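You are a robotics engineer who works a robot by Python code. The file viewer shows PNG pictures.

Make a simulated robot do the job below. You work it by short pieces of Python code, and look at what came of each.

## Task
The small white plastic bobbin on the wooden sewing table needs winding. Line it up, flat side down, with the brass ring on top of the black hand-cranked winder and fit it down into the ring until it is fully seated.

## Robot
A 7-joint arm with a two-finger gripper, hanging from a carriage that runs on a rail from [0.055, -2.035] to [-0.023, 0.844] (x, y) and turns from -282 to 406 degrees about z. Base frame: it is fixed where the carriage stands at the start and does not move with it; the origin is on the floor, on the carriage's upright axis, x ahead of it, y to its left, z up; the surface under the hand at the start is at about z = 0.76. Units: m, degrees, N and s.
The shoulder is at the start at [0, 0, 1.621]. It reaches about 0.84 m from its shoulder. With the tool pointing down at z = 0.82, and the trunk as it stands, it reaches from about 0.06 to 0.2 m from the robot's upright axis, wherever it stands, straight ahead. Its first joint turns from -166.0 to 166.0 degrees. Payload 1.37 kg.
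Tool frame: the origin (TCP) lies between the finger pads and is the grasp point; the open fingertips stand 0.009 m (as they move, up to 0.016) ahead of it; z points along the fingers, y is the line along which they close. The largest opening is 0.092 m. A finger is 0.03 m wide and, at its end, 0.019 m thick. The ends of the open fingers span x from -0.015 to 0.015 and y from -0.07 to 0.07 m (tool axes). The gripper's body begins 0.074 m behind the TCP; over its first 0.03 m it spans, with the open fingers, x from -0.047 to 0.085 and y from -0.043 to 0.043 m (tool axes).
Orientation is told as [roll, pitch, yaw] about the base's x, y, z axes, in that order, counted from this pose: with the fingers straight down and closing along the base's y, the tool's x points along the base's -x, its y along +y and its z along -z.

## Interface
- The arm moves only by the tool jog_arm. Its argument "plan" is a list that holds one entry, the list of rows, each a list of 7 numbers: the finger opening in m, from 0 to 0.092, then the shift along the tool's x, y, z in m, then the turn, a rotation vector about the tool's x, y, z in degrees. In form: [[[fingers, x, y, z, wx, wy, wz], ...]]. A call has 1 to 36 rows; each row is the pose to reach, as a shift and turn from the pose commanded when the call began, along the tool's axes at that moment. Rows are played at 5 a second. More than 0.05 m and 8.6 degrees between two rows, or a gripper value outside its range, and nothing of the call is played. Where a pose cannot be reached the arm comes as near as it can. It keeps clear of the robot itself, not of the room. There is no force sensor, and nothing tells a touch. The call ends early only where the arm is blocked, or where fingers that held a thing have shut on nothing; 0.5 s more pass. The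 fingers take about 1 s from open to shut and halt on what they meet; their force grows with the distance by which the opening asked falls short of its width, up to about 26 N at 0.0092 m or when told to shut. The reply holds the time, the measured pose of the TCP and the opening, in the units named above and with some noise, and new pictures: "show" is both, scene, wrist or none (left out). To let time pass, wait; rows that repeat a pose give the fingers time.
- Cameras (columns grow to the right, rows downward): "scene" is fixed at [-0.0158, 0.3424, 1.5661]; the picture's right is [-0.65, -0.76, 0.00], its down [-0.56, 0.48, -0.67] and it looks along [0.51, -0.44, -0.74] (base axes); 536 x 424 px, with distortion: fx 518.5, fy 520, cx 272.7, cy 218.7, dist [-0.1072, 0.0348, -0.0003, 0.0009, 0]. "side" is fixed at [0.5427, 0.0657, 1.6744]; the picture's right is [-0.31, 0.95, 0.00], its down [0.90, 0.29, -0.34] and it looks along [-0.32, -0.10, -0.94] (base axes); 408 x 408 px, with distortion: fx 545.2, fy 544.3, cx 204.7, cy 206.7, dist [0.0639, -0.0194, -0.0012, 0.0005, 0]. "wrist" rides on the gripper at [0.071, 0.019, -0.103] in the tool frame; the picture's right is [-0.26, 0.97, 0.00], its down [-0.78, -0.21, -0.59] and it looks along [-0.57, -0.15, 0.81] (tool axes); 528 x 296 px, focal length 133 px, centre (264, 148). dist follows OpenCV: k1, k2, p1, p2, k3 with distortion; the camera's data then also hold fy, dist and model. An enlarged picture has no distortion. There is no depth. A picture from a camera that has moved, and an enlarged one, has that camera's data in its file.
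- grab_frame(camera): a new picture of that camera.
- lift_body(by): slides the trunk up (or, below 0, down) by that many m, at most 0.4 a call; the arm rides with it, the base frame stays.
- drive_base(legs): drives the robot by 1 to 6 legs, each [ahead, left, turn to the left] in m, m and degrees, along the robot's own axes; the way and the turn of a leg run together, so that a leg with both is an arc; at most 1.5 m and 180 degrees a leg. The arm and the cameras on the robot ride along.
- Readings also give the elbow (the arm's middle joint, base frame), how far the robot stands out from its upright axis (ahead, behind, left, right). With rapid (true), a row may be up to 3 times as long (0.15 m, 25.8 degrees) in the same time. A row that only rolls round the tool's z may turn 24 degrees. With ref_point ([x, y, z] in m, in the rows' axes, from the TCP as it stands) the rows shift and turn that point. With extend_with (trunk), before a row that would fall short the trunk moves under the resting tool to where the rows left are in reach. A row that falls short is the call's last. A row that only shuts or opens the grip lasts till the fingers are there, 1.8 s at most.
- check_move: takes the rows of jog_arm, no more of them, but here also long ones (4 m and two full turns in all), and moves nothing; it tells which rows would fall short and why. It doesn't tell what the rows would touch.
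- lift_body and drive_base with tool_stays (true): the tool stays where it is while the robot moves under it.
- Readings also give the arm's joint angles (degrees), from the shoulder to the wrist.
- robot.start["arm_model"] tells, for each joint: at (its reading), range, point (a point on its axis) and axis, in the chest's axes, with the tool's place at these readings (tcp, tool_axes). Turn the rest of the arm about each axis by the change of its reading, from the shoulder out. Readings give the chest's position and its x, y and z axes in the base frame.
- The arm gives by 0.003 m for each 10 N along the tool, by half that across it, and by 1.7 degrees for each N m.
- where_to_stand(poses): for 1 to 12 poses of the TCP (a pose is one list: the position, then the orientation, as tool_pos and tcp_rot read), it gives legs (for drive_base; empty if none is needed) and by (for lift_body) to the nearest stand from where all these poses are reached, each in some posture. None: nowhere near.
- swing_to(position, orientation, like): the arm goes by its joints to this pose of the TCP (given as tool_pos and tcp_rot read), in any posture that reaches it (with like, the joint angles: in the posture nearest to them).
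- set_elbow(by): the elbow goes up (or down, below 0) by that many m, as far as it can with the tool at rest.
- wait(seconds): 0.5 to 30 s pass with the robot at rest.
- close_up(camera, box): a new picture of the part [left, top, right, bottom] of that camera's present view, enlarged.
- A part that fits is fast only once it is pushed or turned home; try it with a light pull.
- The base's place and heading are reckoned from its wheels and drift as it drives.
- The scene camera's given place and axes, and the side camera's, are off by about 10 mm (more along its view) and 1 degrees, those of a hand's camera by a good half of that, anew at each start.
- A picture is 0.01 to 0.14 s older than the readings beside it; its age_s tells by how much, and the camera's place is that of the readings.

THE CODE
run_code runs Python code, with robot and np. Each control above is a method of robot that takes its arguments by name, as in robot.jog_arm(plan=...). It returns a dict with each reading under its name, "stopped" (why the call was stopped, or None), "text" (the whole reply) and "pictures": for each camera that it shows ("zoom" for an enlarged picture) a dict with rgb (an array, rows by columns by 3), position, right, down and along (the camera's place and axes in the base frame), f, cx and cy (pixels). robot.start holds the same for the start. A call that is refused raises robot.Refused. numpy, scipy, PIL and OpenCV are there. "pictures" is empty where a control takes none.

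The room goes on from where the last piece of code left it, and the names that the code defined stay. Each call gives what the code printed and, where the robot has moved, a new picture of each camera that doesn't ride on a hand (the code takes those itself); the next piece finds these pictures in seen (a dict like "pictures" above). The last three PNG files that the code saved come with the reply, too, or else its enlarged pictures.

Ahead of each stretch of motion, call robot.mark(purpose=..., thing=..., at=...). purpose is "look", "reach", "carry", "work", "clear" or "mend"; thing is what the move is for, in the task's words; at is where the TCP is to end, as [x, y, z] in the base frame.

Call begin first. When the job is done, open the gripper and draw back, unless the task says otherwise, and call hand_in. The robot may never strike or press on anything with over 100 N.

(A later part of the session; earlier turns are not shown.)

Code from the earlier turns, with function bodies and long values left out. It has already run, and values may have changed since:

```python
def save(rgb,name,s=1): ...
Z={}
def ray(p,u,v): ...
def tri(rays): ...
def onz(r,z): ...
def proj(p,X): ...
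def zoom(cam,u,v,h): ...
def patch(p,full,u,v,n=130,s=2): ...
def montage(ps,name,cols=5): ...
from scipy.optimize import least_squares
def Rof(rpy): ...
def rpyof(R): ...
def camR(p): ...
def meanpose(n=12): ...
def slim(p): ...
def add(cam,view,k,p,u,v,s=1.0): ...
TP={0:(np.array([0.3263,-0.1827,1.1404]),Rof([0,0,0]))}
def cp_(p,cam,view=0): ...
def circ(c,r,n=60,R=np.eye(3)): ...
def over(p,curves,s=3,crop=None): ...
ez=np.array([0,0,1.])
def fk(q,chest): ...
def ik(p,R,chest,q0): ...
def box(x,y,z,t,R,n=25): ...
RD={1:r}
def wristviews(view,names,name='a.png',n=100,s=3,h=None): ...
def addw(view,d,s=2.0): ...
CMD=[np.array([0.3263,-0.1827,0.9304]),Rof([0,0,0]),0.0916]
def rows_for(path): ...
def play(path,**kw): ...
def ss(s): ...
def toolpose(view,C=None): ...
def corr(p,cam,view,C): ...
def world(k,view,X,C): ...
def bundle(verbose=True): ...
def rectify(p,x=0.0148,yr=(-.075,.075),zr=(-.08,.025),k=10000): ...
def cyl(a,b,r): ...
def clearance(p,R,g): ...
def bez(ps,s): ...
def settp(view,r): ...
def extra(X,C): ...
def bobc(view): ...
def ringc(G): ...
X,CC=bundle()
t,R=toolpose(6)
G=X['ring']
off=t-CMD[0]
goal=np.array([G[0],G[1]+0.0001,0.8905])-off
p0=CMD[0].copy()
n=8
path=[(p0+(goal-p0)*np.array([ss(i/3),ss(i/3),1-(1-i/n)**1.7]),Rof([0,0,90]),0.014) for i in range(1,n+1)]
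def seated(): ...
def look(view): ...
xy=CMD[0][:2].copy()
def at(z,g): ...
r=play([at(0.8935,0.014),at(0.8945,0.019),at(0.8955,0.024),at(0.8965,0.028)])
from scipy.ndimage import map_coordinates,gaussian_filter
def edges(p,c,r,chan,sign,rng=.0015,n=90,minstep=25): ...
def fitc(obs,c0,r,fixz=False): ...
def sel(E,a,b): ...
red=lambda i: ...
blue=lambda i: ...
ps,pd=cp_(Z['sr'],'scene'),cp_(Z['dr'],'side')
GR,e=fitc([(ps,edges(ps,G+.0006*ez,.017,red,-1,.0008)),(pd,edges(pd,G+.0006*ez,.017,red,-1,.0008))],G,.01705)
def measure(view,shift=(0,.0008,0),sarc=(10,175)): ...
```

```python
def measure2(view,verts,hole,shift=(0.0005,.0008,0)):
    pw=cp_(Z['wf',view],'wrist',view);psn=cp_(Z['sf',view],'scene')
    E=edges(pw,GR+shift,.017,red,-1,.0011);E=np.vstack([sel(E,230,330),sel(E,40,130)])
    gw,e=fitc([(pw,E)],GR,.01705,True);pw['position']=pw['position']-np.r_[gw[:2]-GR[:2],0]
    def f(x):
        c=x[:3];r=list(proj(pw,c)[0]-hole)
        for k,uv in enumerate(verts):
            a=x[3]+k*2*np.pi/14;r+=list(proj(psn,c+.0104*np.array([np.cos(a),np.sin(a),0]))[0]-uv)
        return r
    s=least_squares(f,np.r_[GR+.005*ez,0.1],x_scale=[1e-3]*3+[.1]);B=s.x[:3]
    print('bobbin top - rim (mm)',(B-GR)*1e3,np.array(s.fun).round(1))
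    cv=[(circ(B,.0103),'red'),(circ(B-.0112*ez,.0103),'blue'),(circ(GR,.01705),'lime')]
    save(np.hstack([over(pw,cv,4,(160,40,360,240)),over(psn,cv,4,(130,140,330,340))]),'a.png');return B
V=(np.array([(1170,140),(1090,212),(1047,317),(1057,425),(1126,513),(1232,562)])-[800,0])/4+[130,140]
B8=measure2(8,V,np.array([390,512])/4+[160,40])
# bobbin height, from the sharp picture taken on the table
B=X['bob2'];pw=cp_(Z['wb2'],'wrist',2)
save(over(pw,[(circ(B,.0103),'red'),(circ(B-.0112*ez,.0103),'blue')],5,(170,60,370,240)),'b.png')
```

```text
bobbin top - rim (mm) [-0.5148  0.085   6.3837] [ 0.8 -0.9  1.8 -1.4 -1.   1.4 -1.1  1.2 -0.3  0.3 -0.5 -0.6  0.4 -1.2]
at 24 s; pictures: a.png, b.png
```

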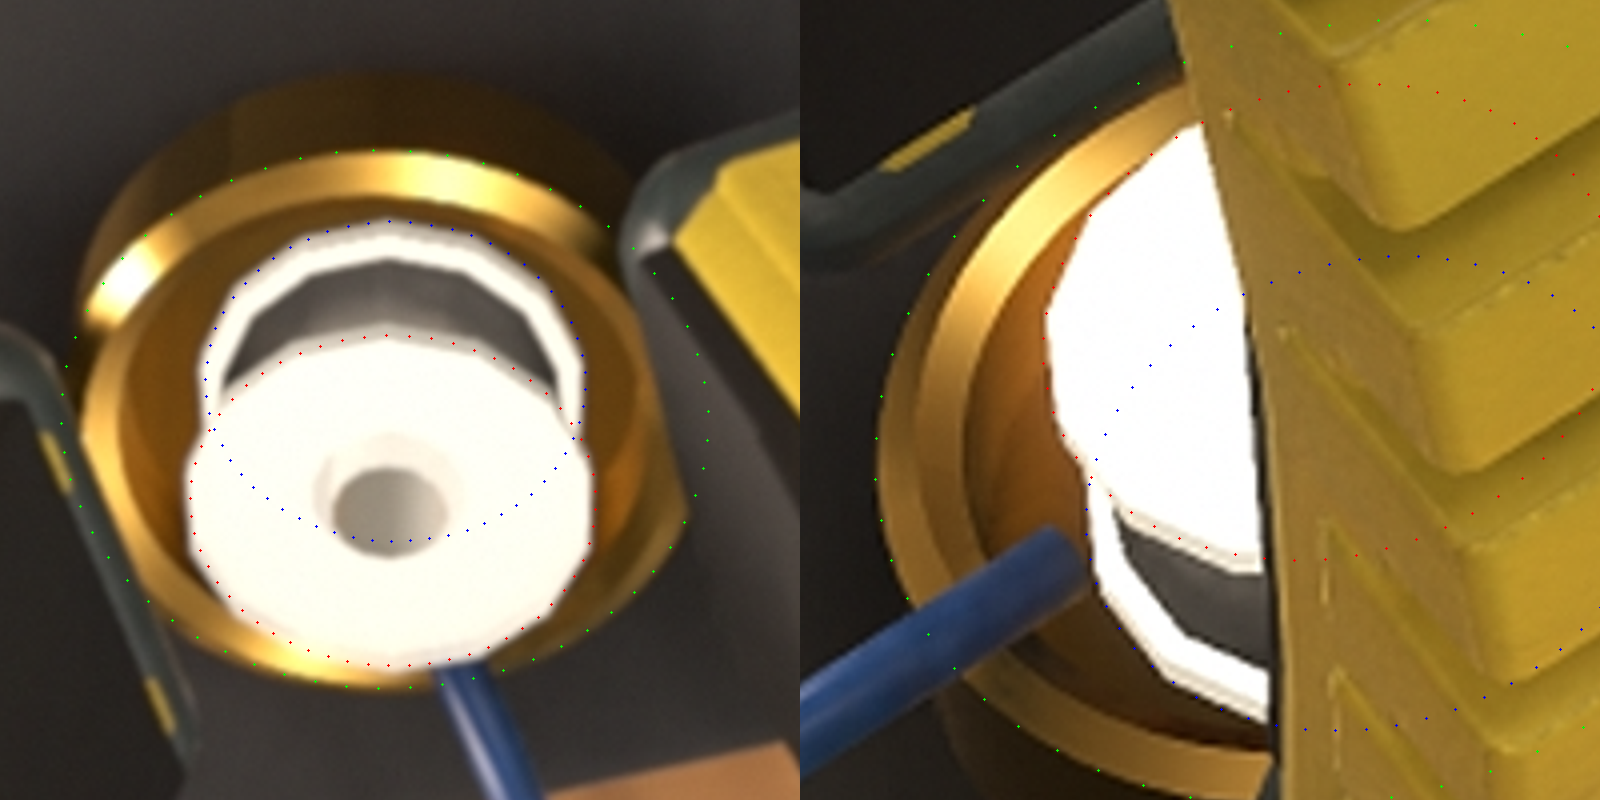

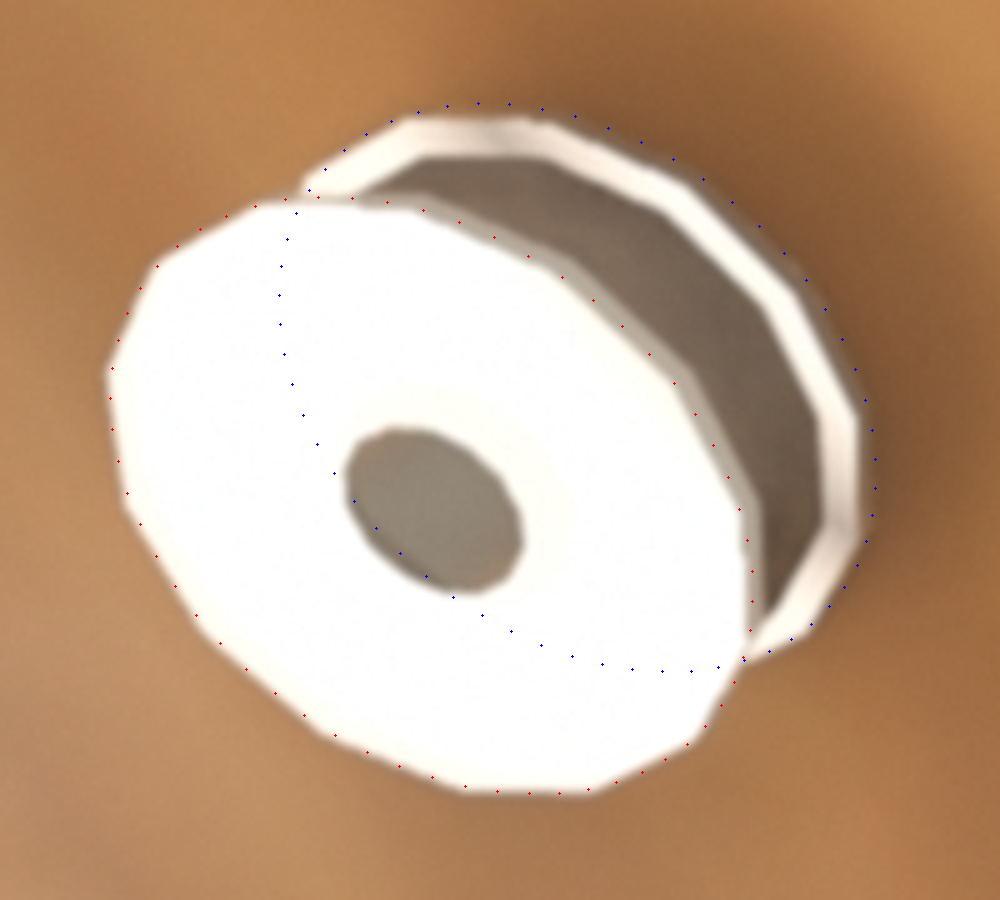

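```python
xy=xy+[0.0002,0.0004]
robot.mark(purpose='work',thing='white plastic bobbin, pressed home in the brass ring',at=[float(xy[0]),float(xy[1]),0.897])
r=play([at(0.901,0.028),at(0.9035,0.022),at(0.904,0.010),at(0.9035,0.0),at(0.902,0.0),at(0.8995,0.0),at(0.897,0.0),at(0.8945,0.0),at(0.8925,0.0)]);RD[9]=r
TP[9]=(np.array(r['tool_pos']),Rof(r['tcp_rot']))
look(9)
```

```text
None time_s: 26.2
tool_pos: [0.4108, 0.1674, 0.8992]
tcp_rot: [-0.3, 0.1, 89.9]
grip_width: 0.0001
joint angles: [-30.0, 14.5, 15.0, 63.3, -0.1, -92.5, -60.0]
elbow: [0.1265, 0.0741, 1.1423]
joints allow a turn about the tool's z of: [230.0, -110.0]
trunk travel left (down, up): [-0.45, 0.21]
robot x, y, heading: [0.0036, 0.0022, 0.2]
stands out: [0.456, 0.094, 0.263, 0.102]
chest position: [0.0007, 0.0004, 1.4113]
chest axes: [[1.0, 0.0, 0.0003], [0.0, 1.0, 0.0001], [-0.0003, -0.0001, 1.0]]
at 26 s; pictures: scene, side, a.png, b.png, c.png
```

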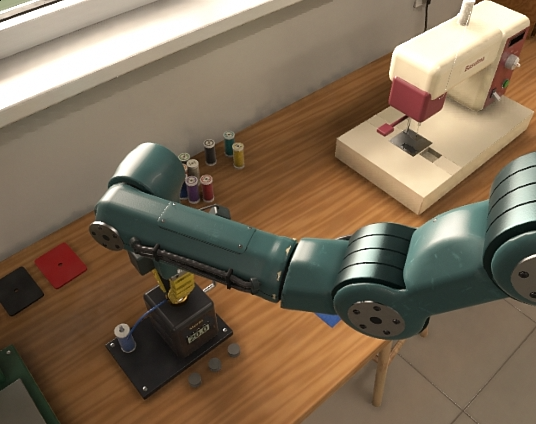

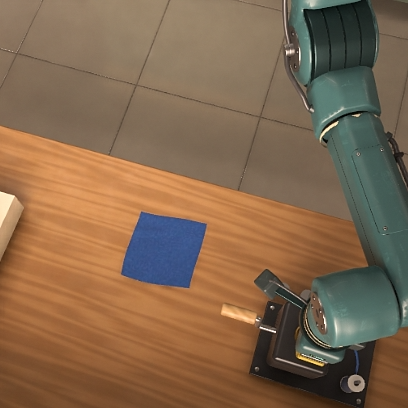

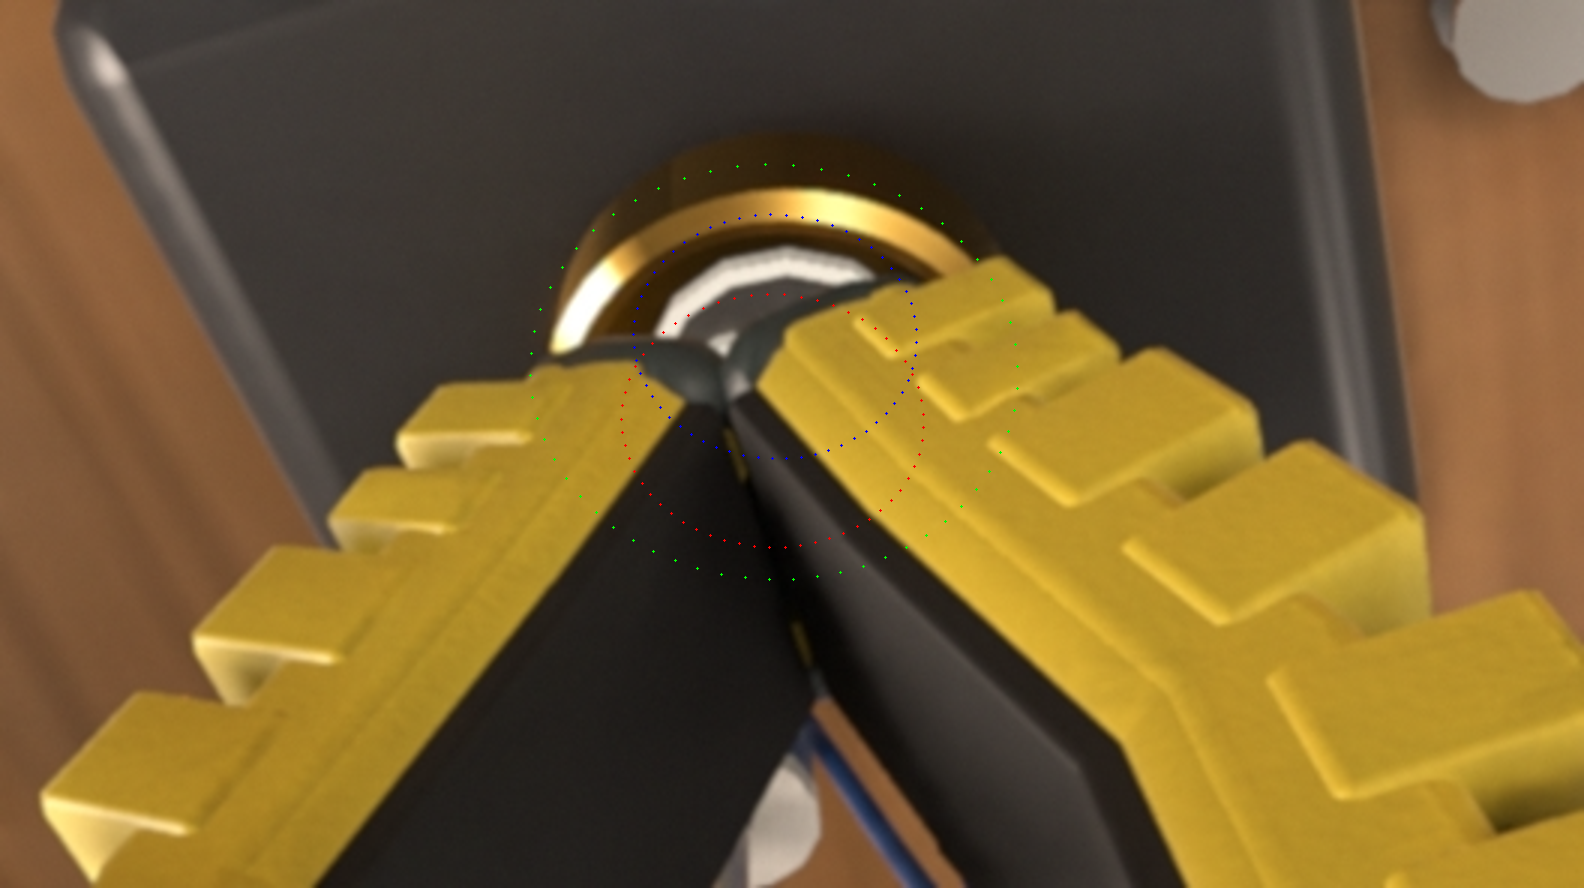

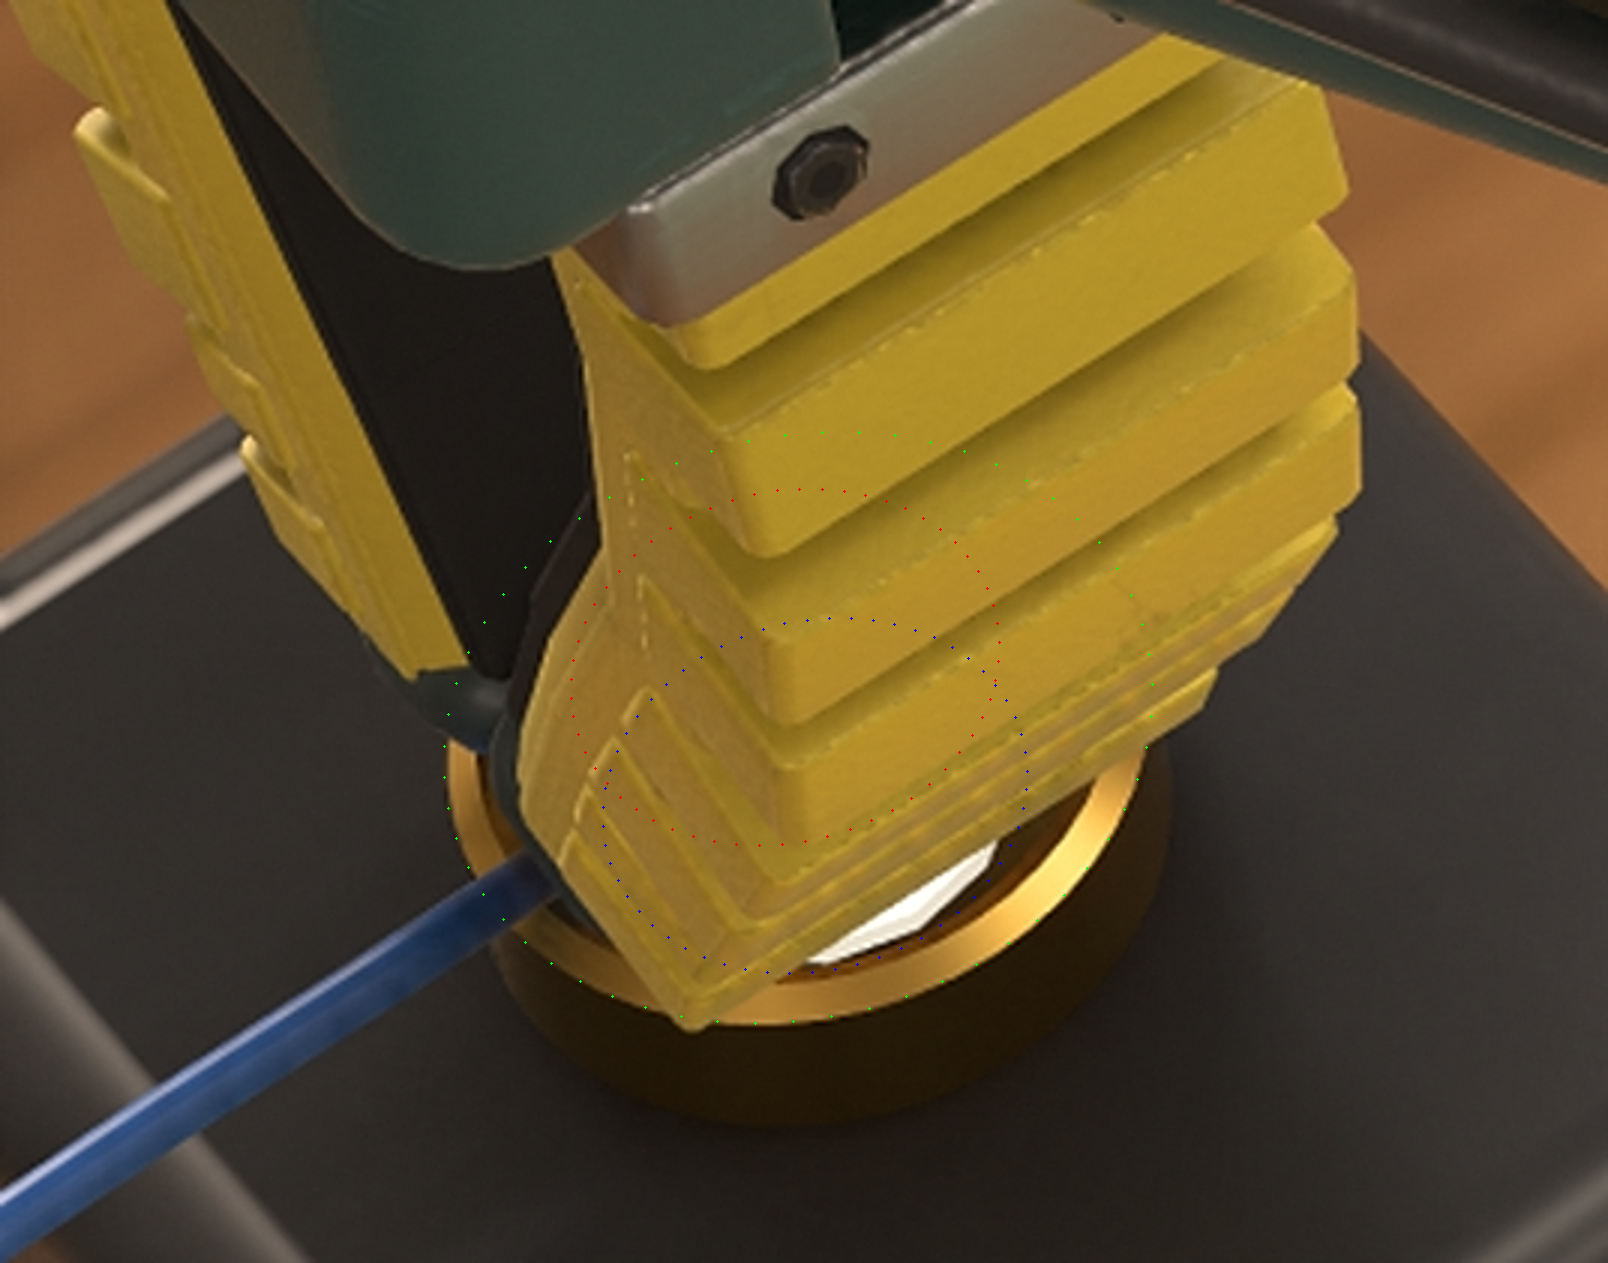

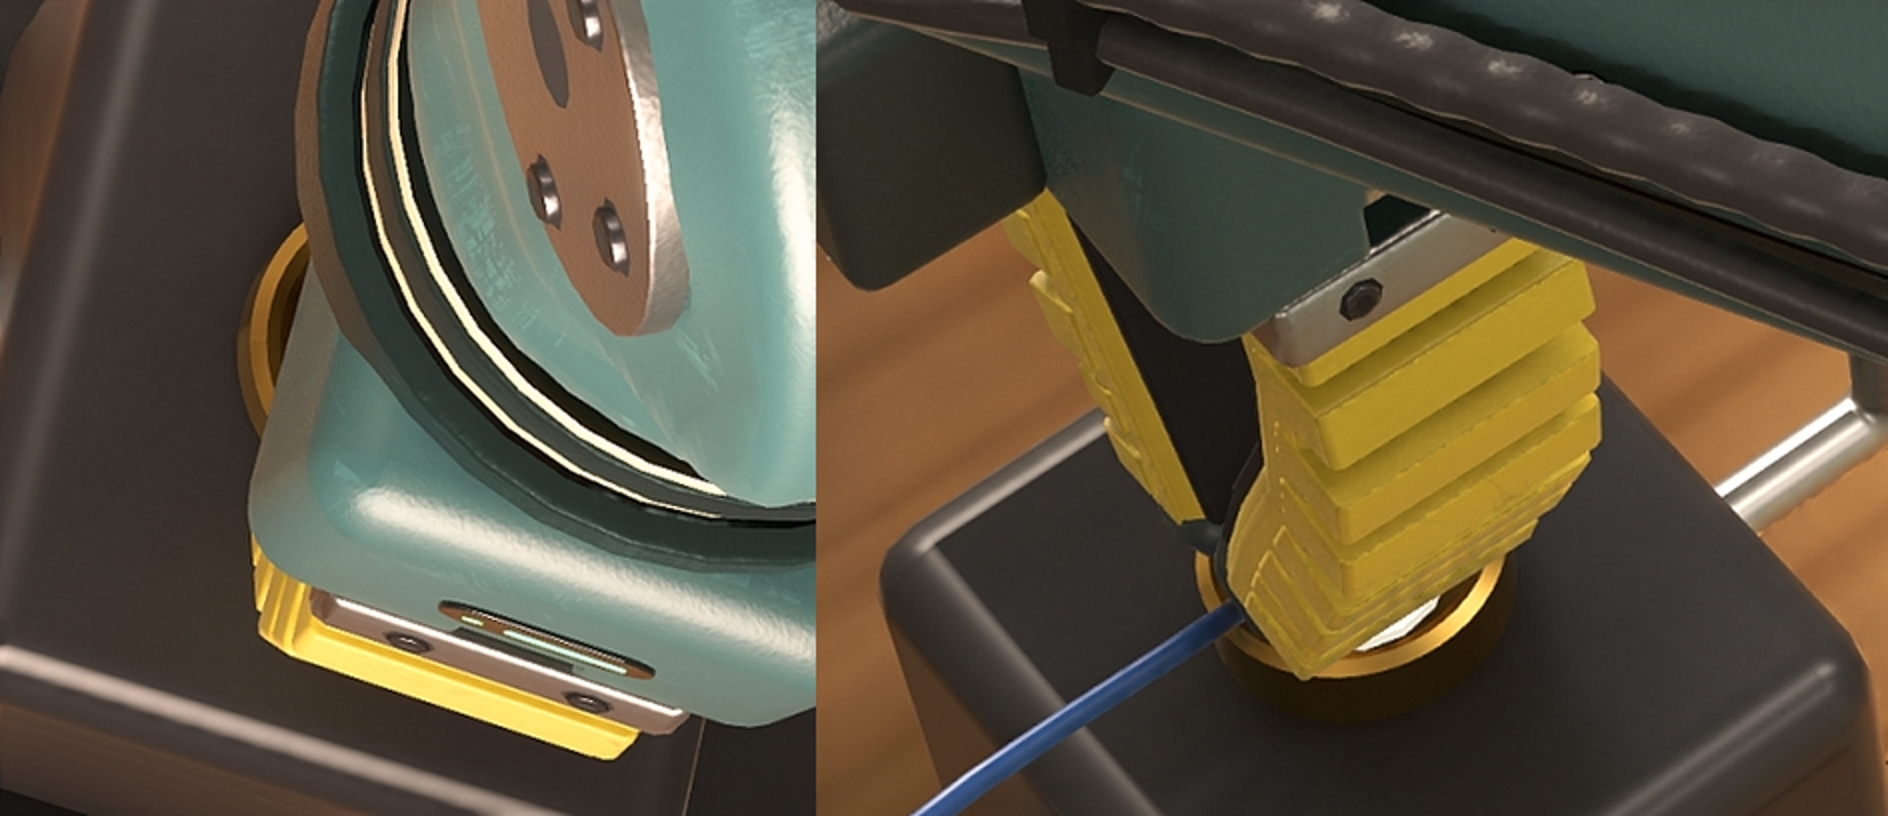

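```python
robot.mark(purpose='work',thing='white plastic bobbin, check its seat',at=[float(xy[0]),float(xy[1]),0.9025])
r=play([at(0.896,0.0),at(0.900,0.0),at(0.9025,0.0),at(0.903,0.016),at(0.9025,0.032)]);RD[10]=r;settp(10,r)
look(10)
pw=cp_(Z['wf',10],'wrist',10);psn=cp_(Z['sf',10],'scene')
cv=[(circ(B8,.0103),'red'),(circ(GR,.01705),'lime')]
save(np.hstack([over(pw,cv,4,(160,40,360,240)),over(psn,cv,4,(130,140,330,340))]),'c.png')
```

```text
None time_s: 27.9
tool_pos: [0.4097, 0.1655, 0.901]
tcp_rot: [-0.2, 0.1, 89.9]
grip_width: 0.0331
joint angles: [-29.9, 13.9, 15.5, 64.1, -0.1, -93.4, -60.0]
elbow: [0.1246, 0.0733, 1.1416]
joints allow a turn about the tool's z of: [230.0, -110.0]
trunk travel left (down, up): [-0.45, 0.21]
robot x, y, heading: [0.0036, 0.0022, 0.2]
stands out: [0.454, 0.094, 0.262, 0.102]
chest position: [0.0005, 0.0004, 1.4111]
chest axes: [[1.0, 0.0, 0.0], [0.0, 1.0, 0.0], [0.0, 0.0, 1.0]]
at 28 s; pictures: scene, side, a.png, b.png, c.png
```

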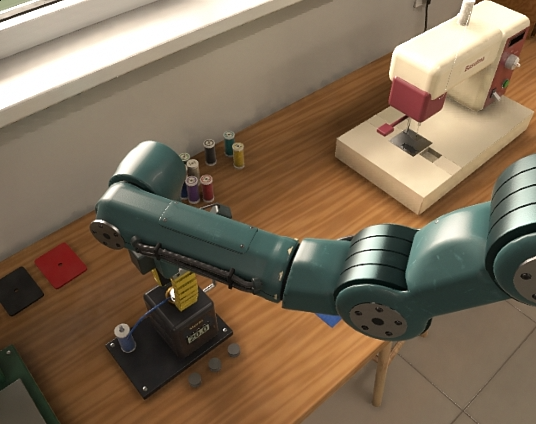

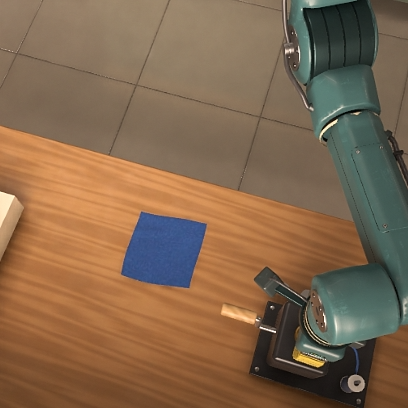

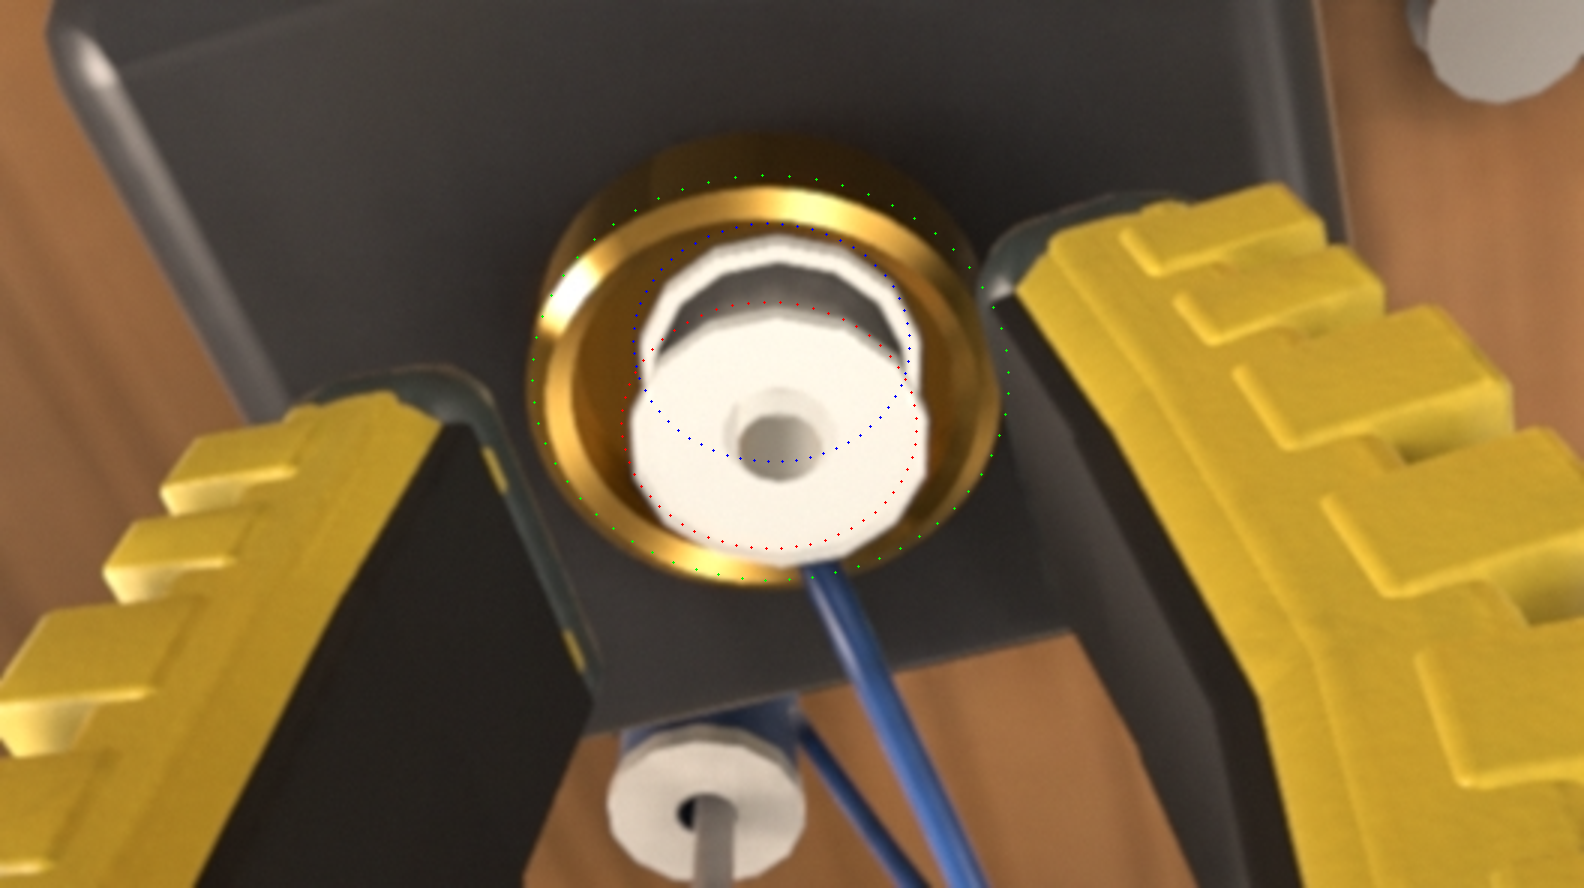

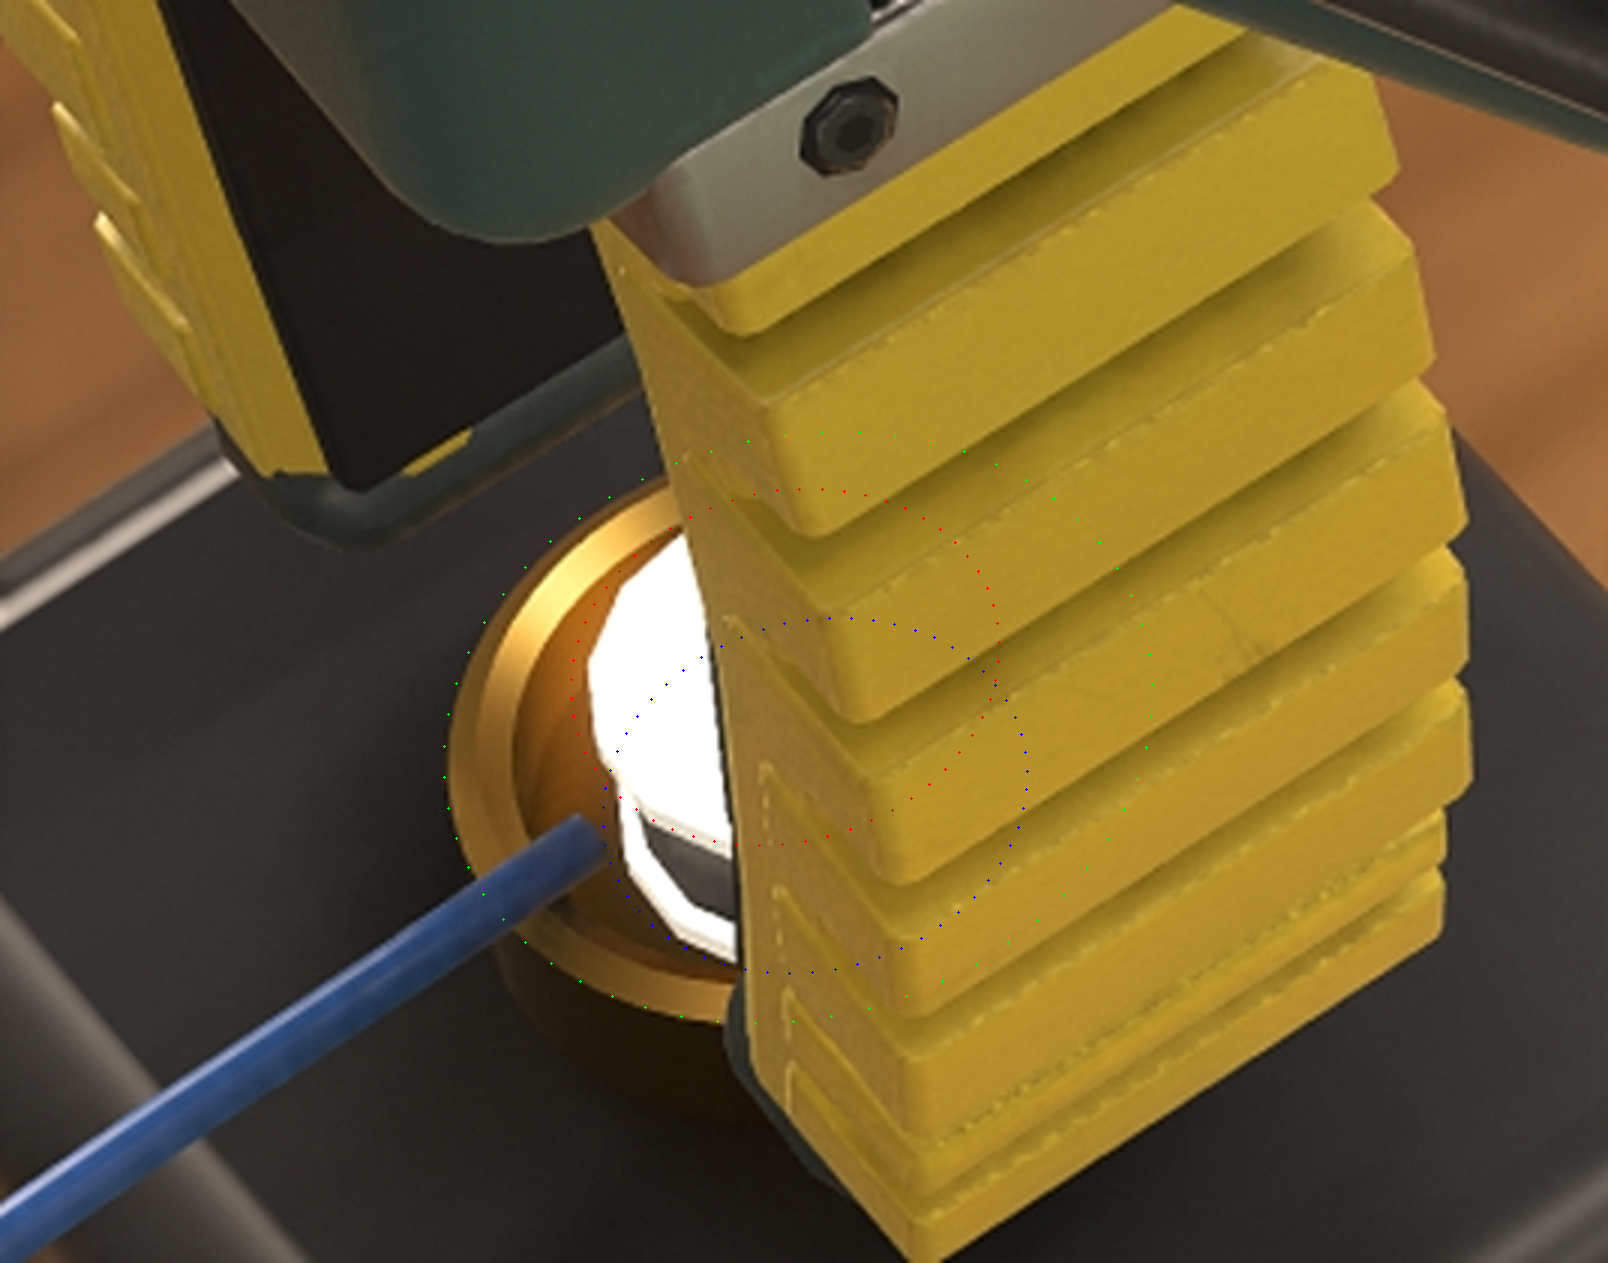

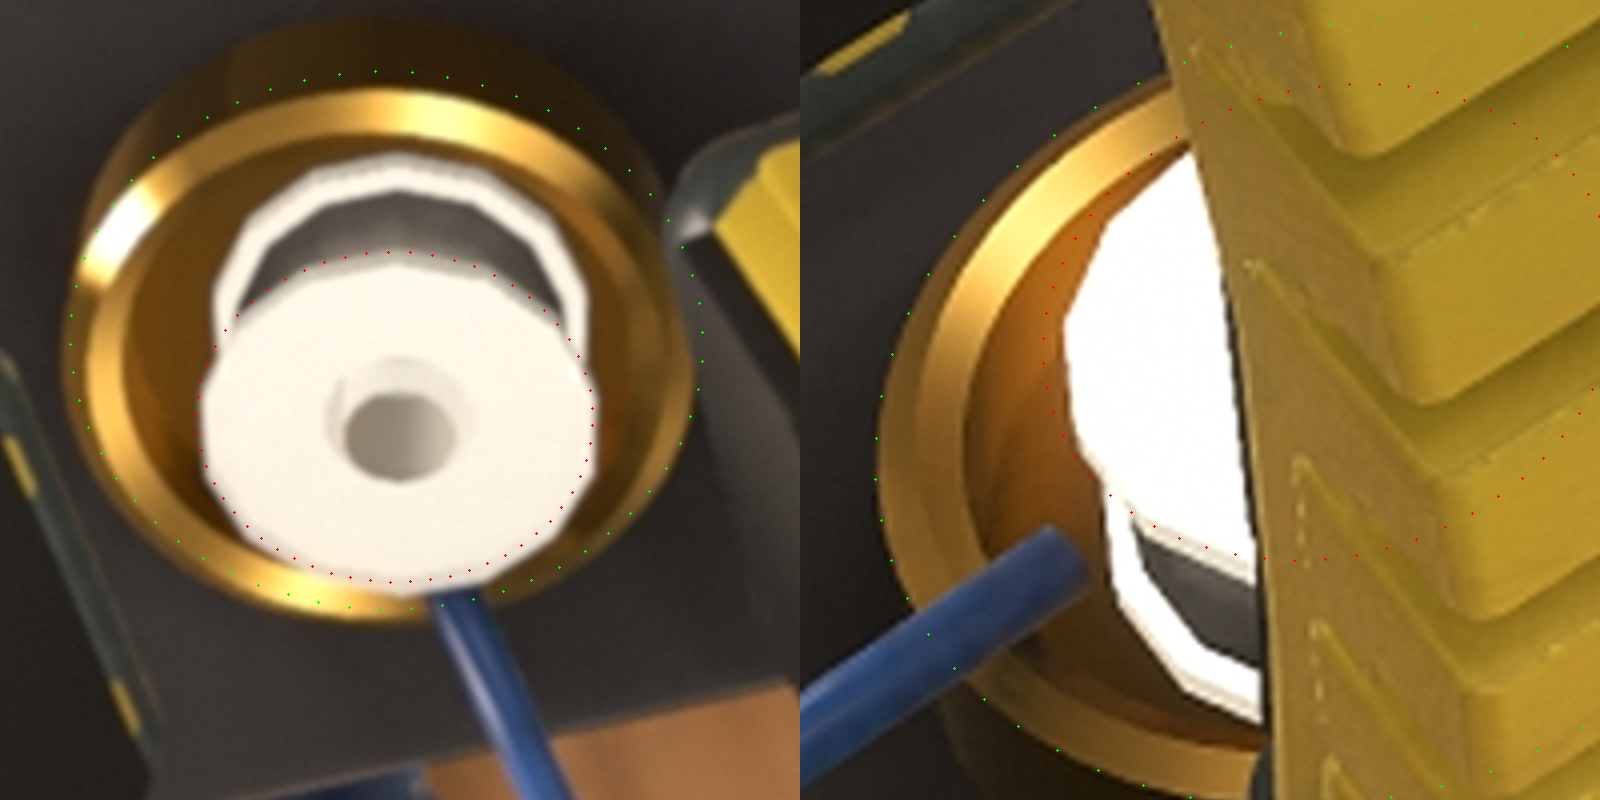

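```python
V=(np.array([(1188,148),(1108,220),(1065,324),(1075,432),(1144,520),(1250,569)])-[800,0])/4+[130,140]
B10=measure2(10,V,np.array([400,437])/4+[160,40])
save(np.hstack([Z['sf',8]['rgb'][150:340,140:270],Z['sf',10]['rgb'][150:340,140:270]]),'b.png',6)
```

```text
bobbin top - rim (mm) [-1.3931 -0.1747  6.6624] [ 0.6 -0.6  1.9 -1.6 -0.9  1.2 -1.1  1.2 -0.3  0.4 -0.5 -0.5  0.4 -1.1]
at 28 s; pictures: a.png, b.png
```

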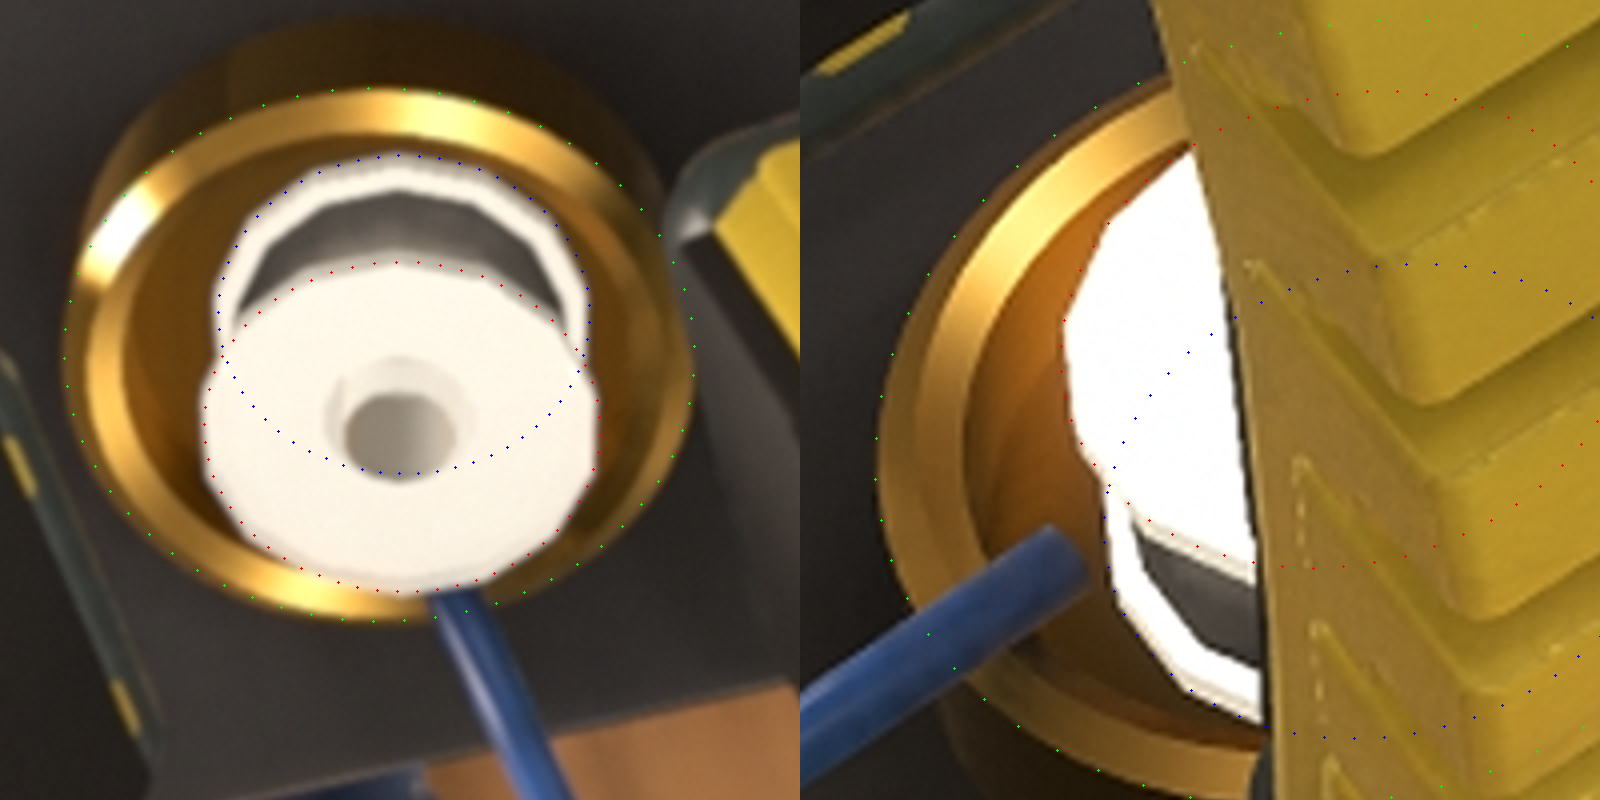

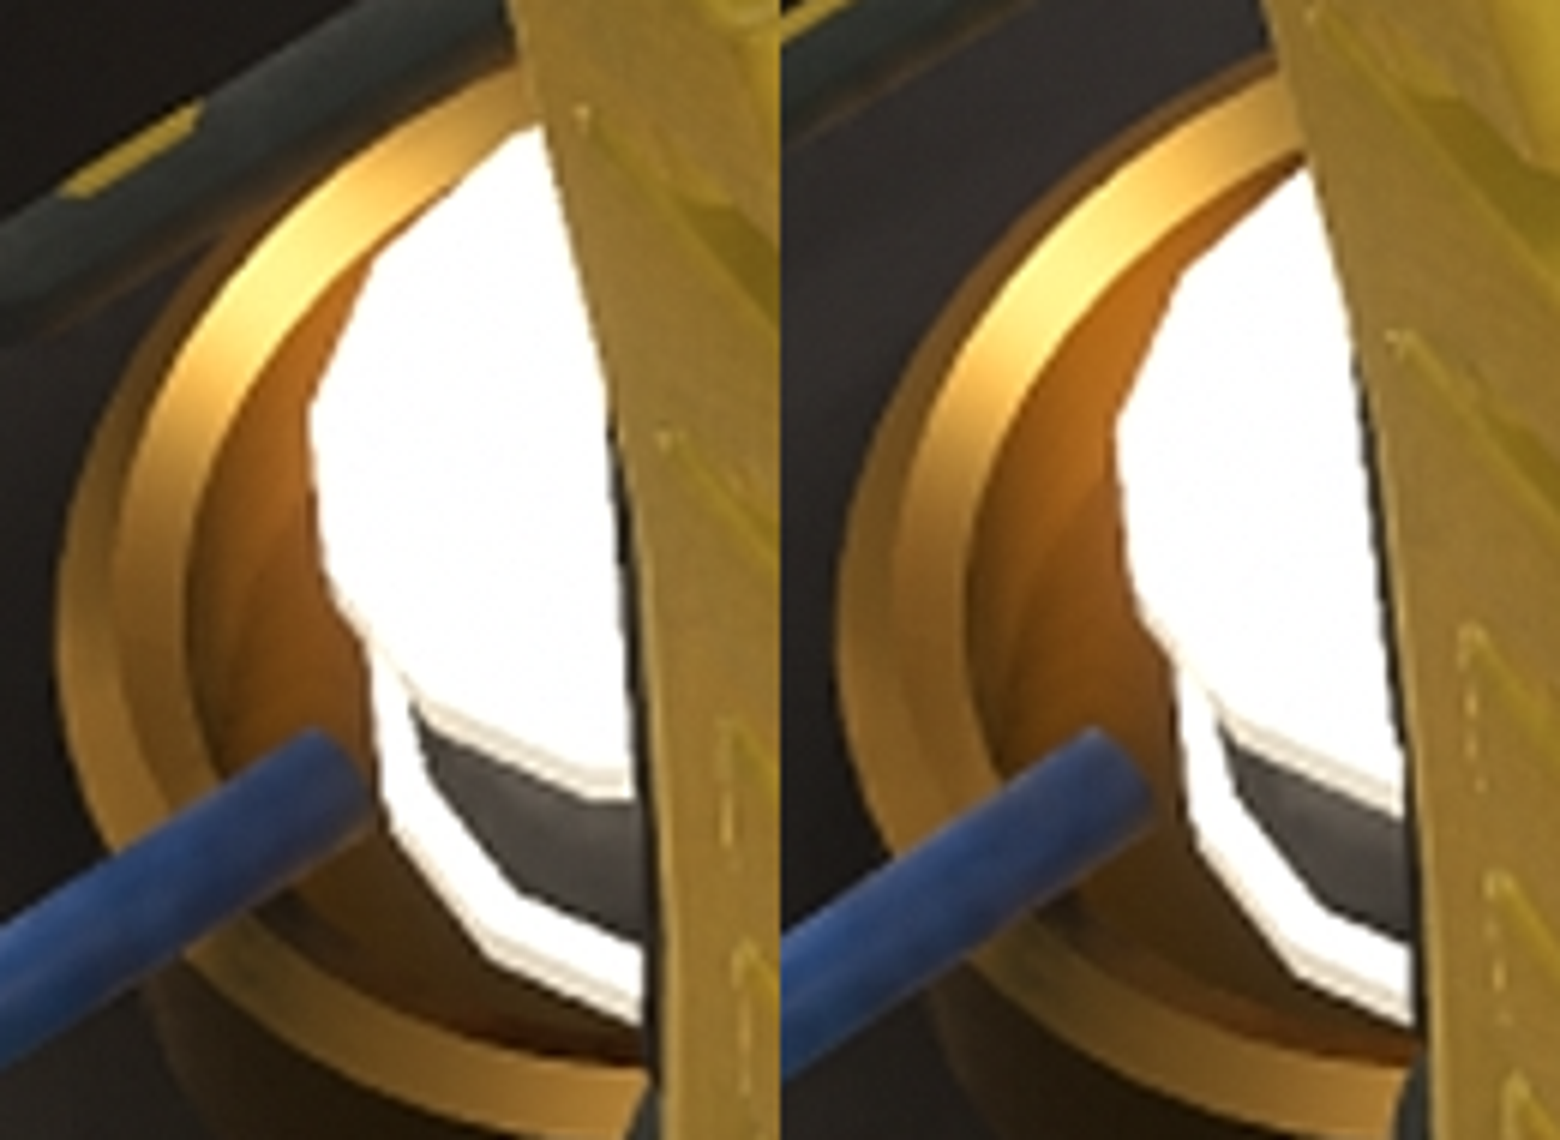

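```python
t,R=toolpose(10);pw=cp_(Z['wf',10],'wrist',10)
b=onz(ray(pw,*(np.array([400,437])/4+[160,40])),B10[2]);print('bobbin rel tool (base axes, mm)',(b-t)*1e3)
xy=CMD[0][:2]+np.array([(b-t)[0],-0.0003])
robot.mark(purpose='work',thing='white plastic bobbin, light pull to check the fit',at=[float(xy[0]),float(xy[1]),0.8975])
r=play([at(0.8995,0.030),at(0.8968,0.027),at(0.896,0.023),at(0.896,0.0175)]);RD[11]=r;settp(11,r)
look(11)
def strip(vs,name='c.png'): save(np.hstack([Z['sf',v]['rgb'][150:340,120:270] for v in vs]),name,5 if len(vs)<3 else 3.5)
strip([10,11])
```

```text
bobbin rel tool (base axes, mm) [ -0.1471  -0.1438 -12.0778]
None time_s: 29.7
tool_pos: [0.4095, 0.1645, 0.8959]
tcp_rot: [-0.1, 0.1, 89.9]
grip_width: 0.0187
joint angles: [-29.8, 14.3, 14.9, 63.1, -0.1, -92.3, -60.2]
elbow: [0.1253, 0.0711, 1.1424]
joints allow a turn about the tool's z of: [230.0, -110.0]
trunk travel left (down, up): [-0.45, 0.21]
robot x, y, heading: [0.0036, 0.0022, 0.2]
stands out: [0.455, 0.094, 0.261, 0.102]
chest position: [0.0005, 0.0004, 1.4111]
chest axes: [[1.0, 0.0, 0.0], [0.0, 1.0, 0.0], [0.0, 0.0, 1.0]]
at 30 s; pictures: scene, side, a.png, b.png, c.png
```

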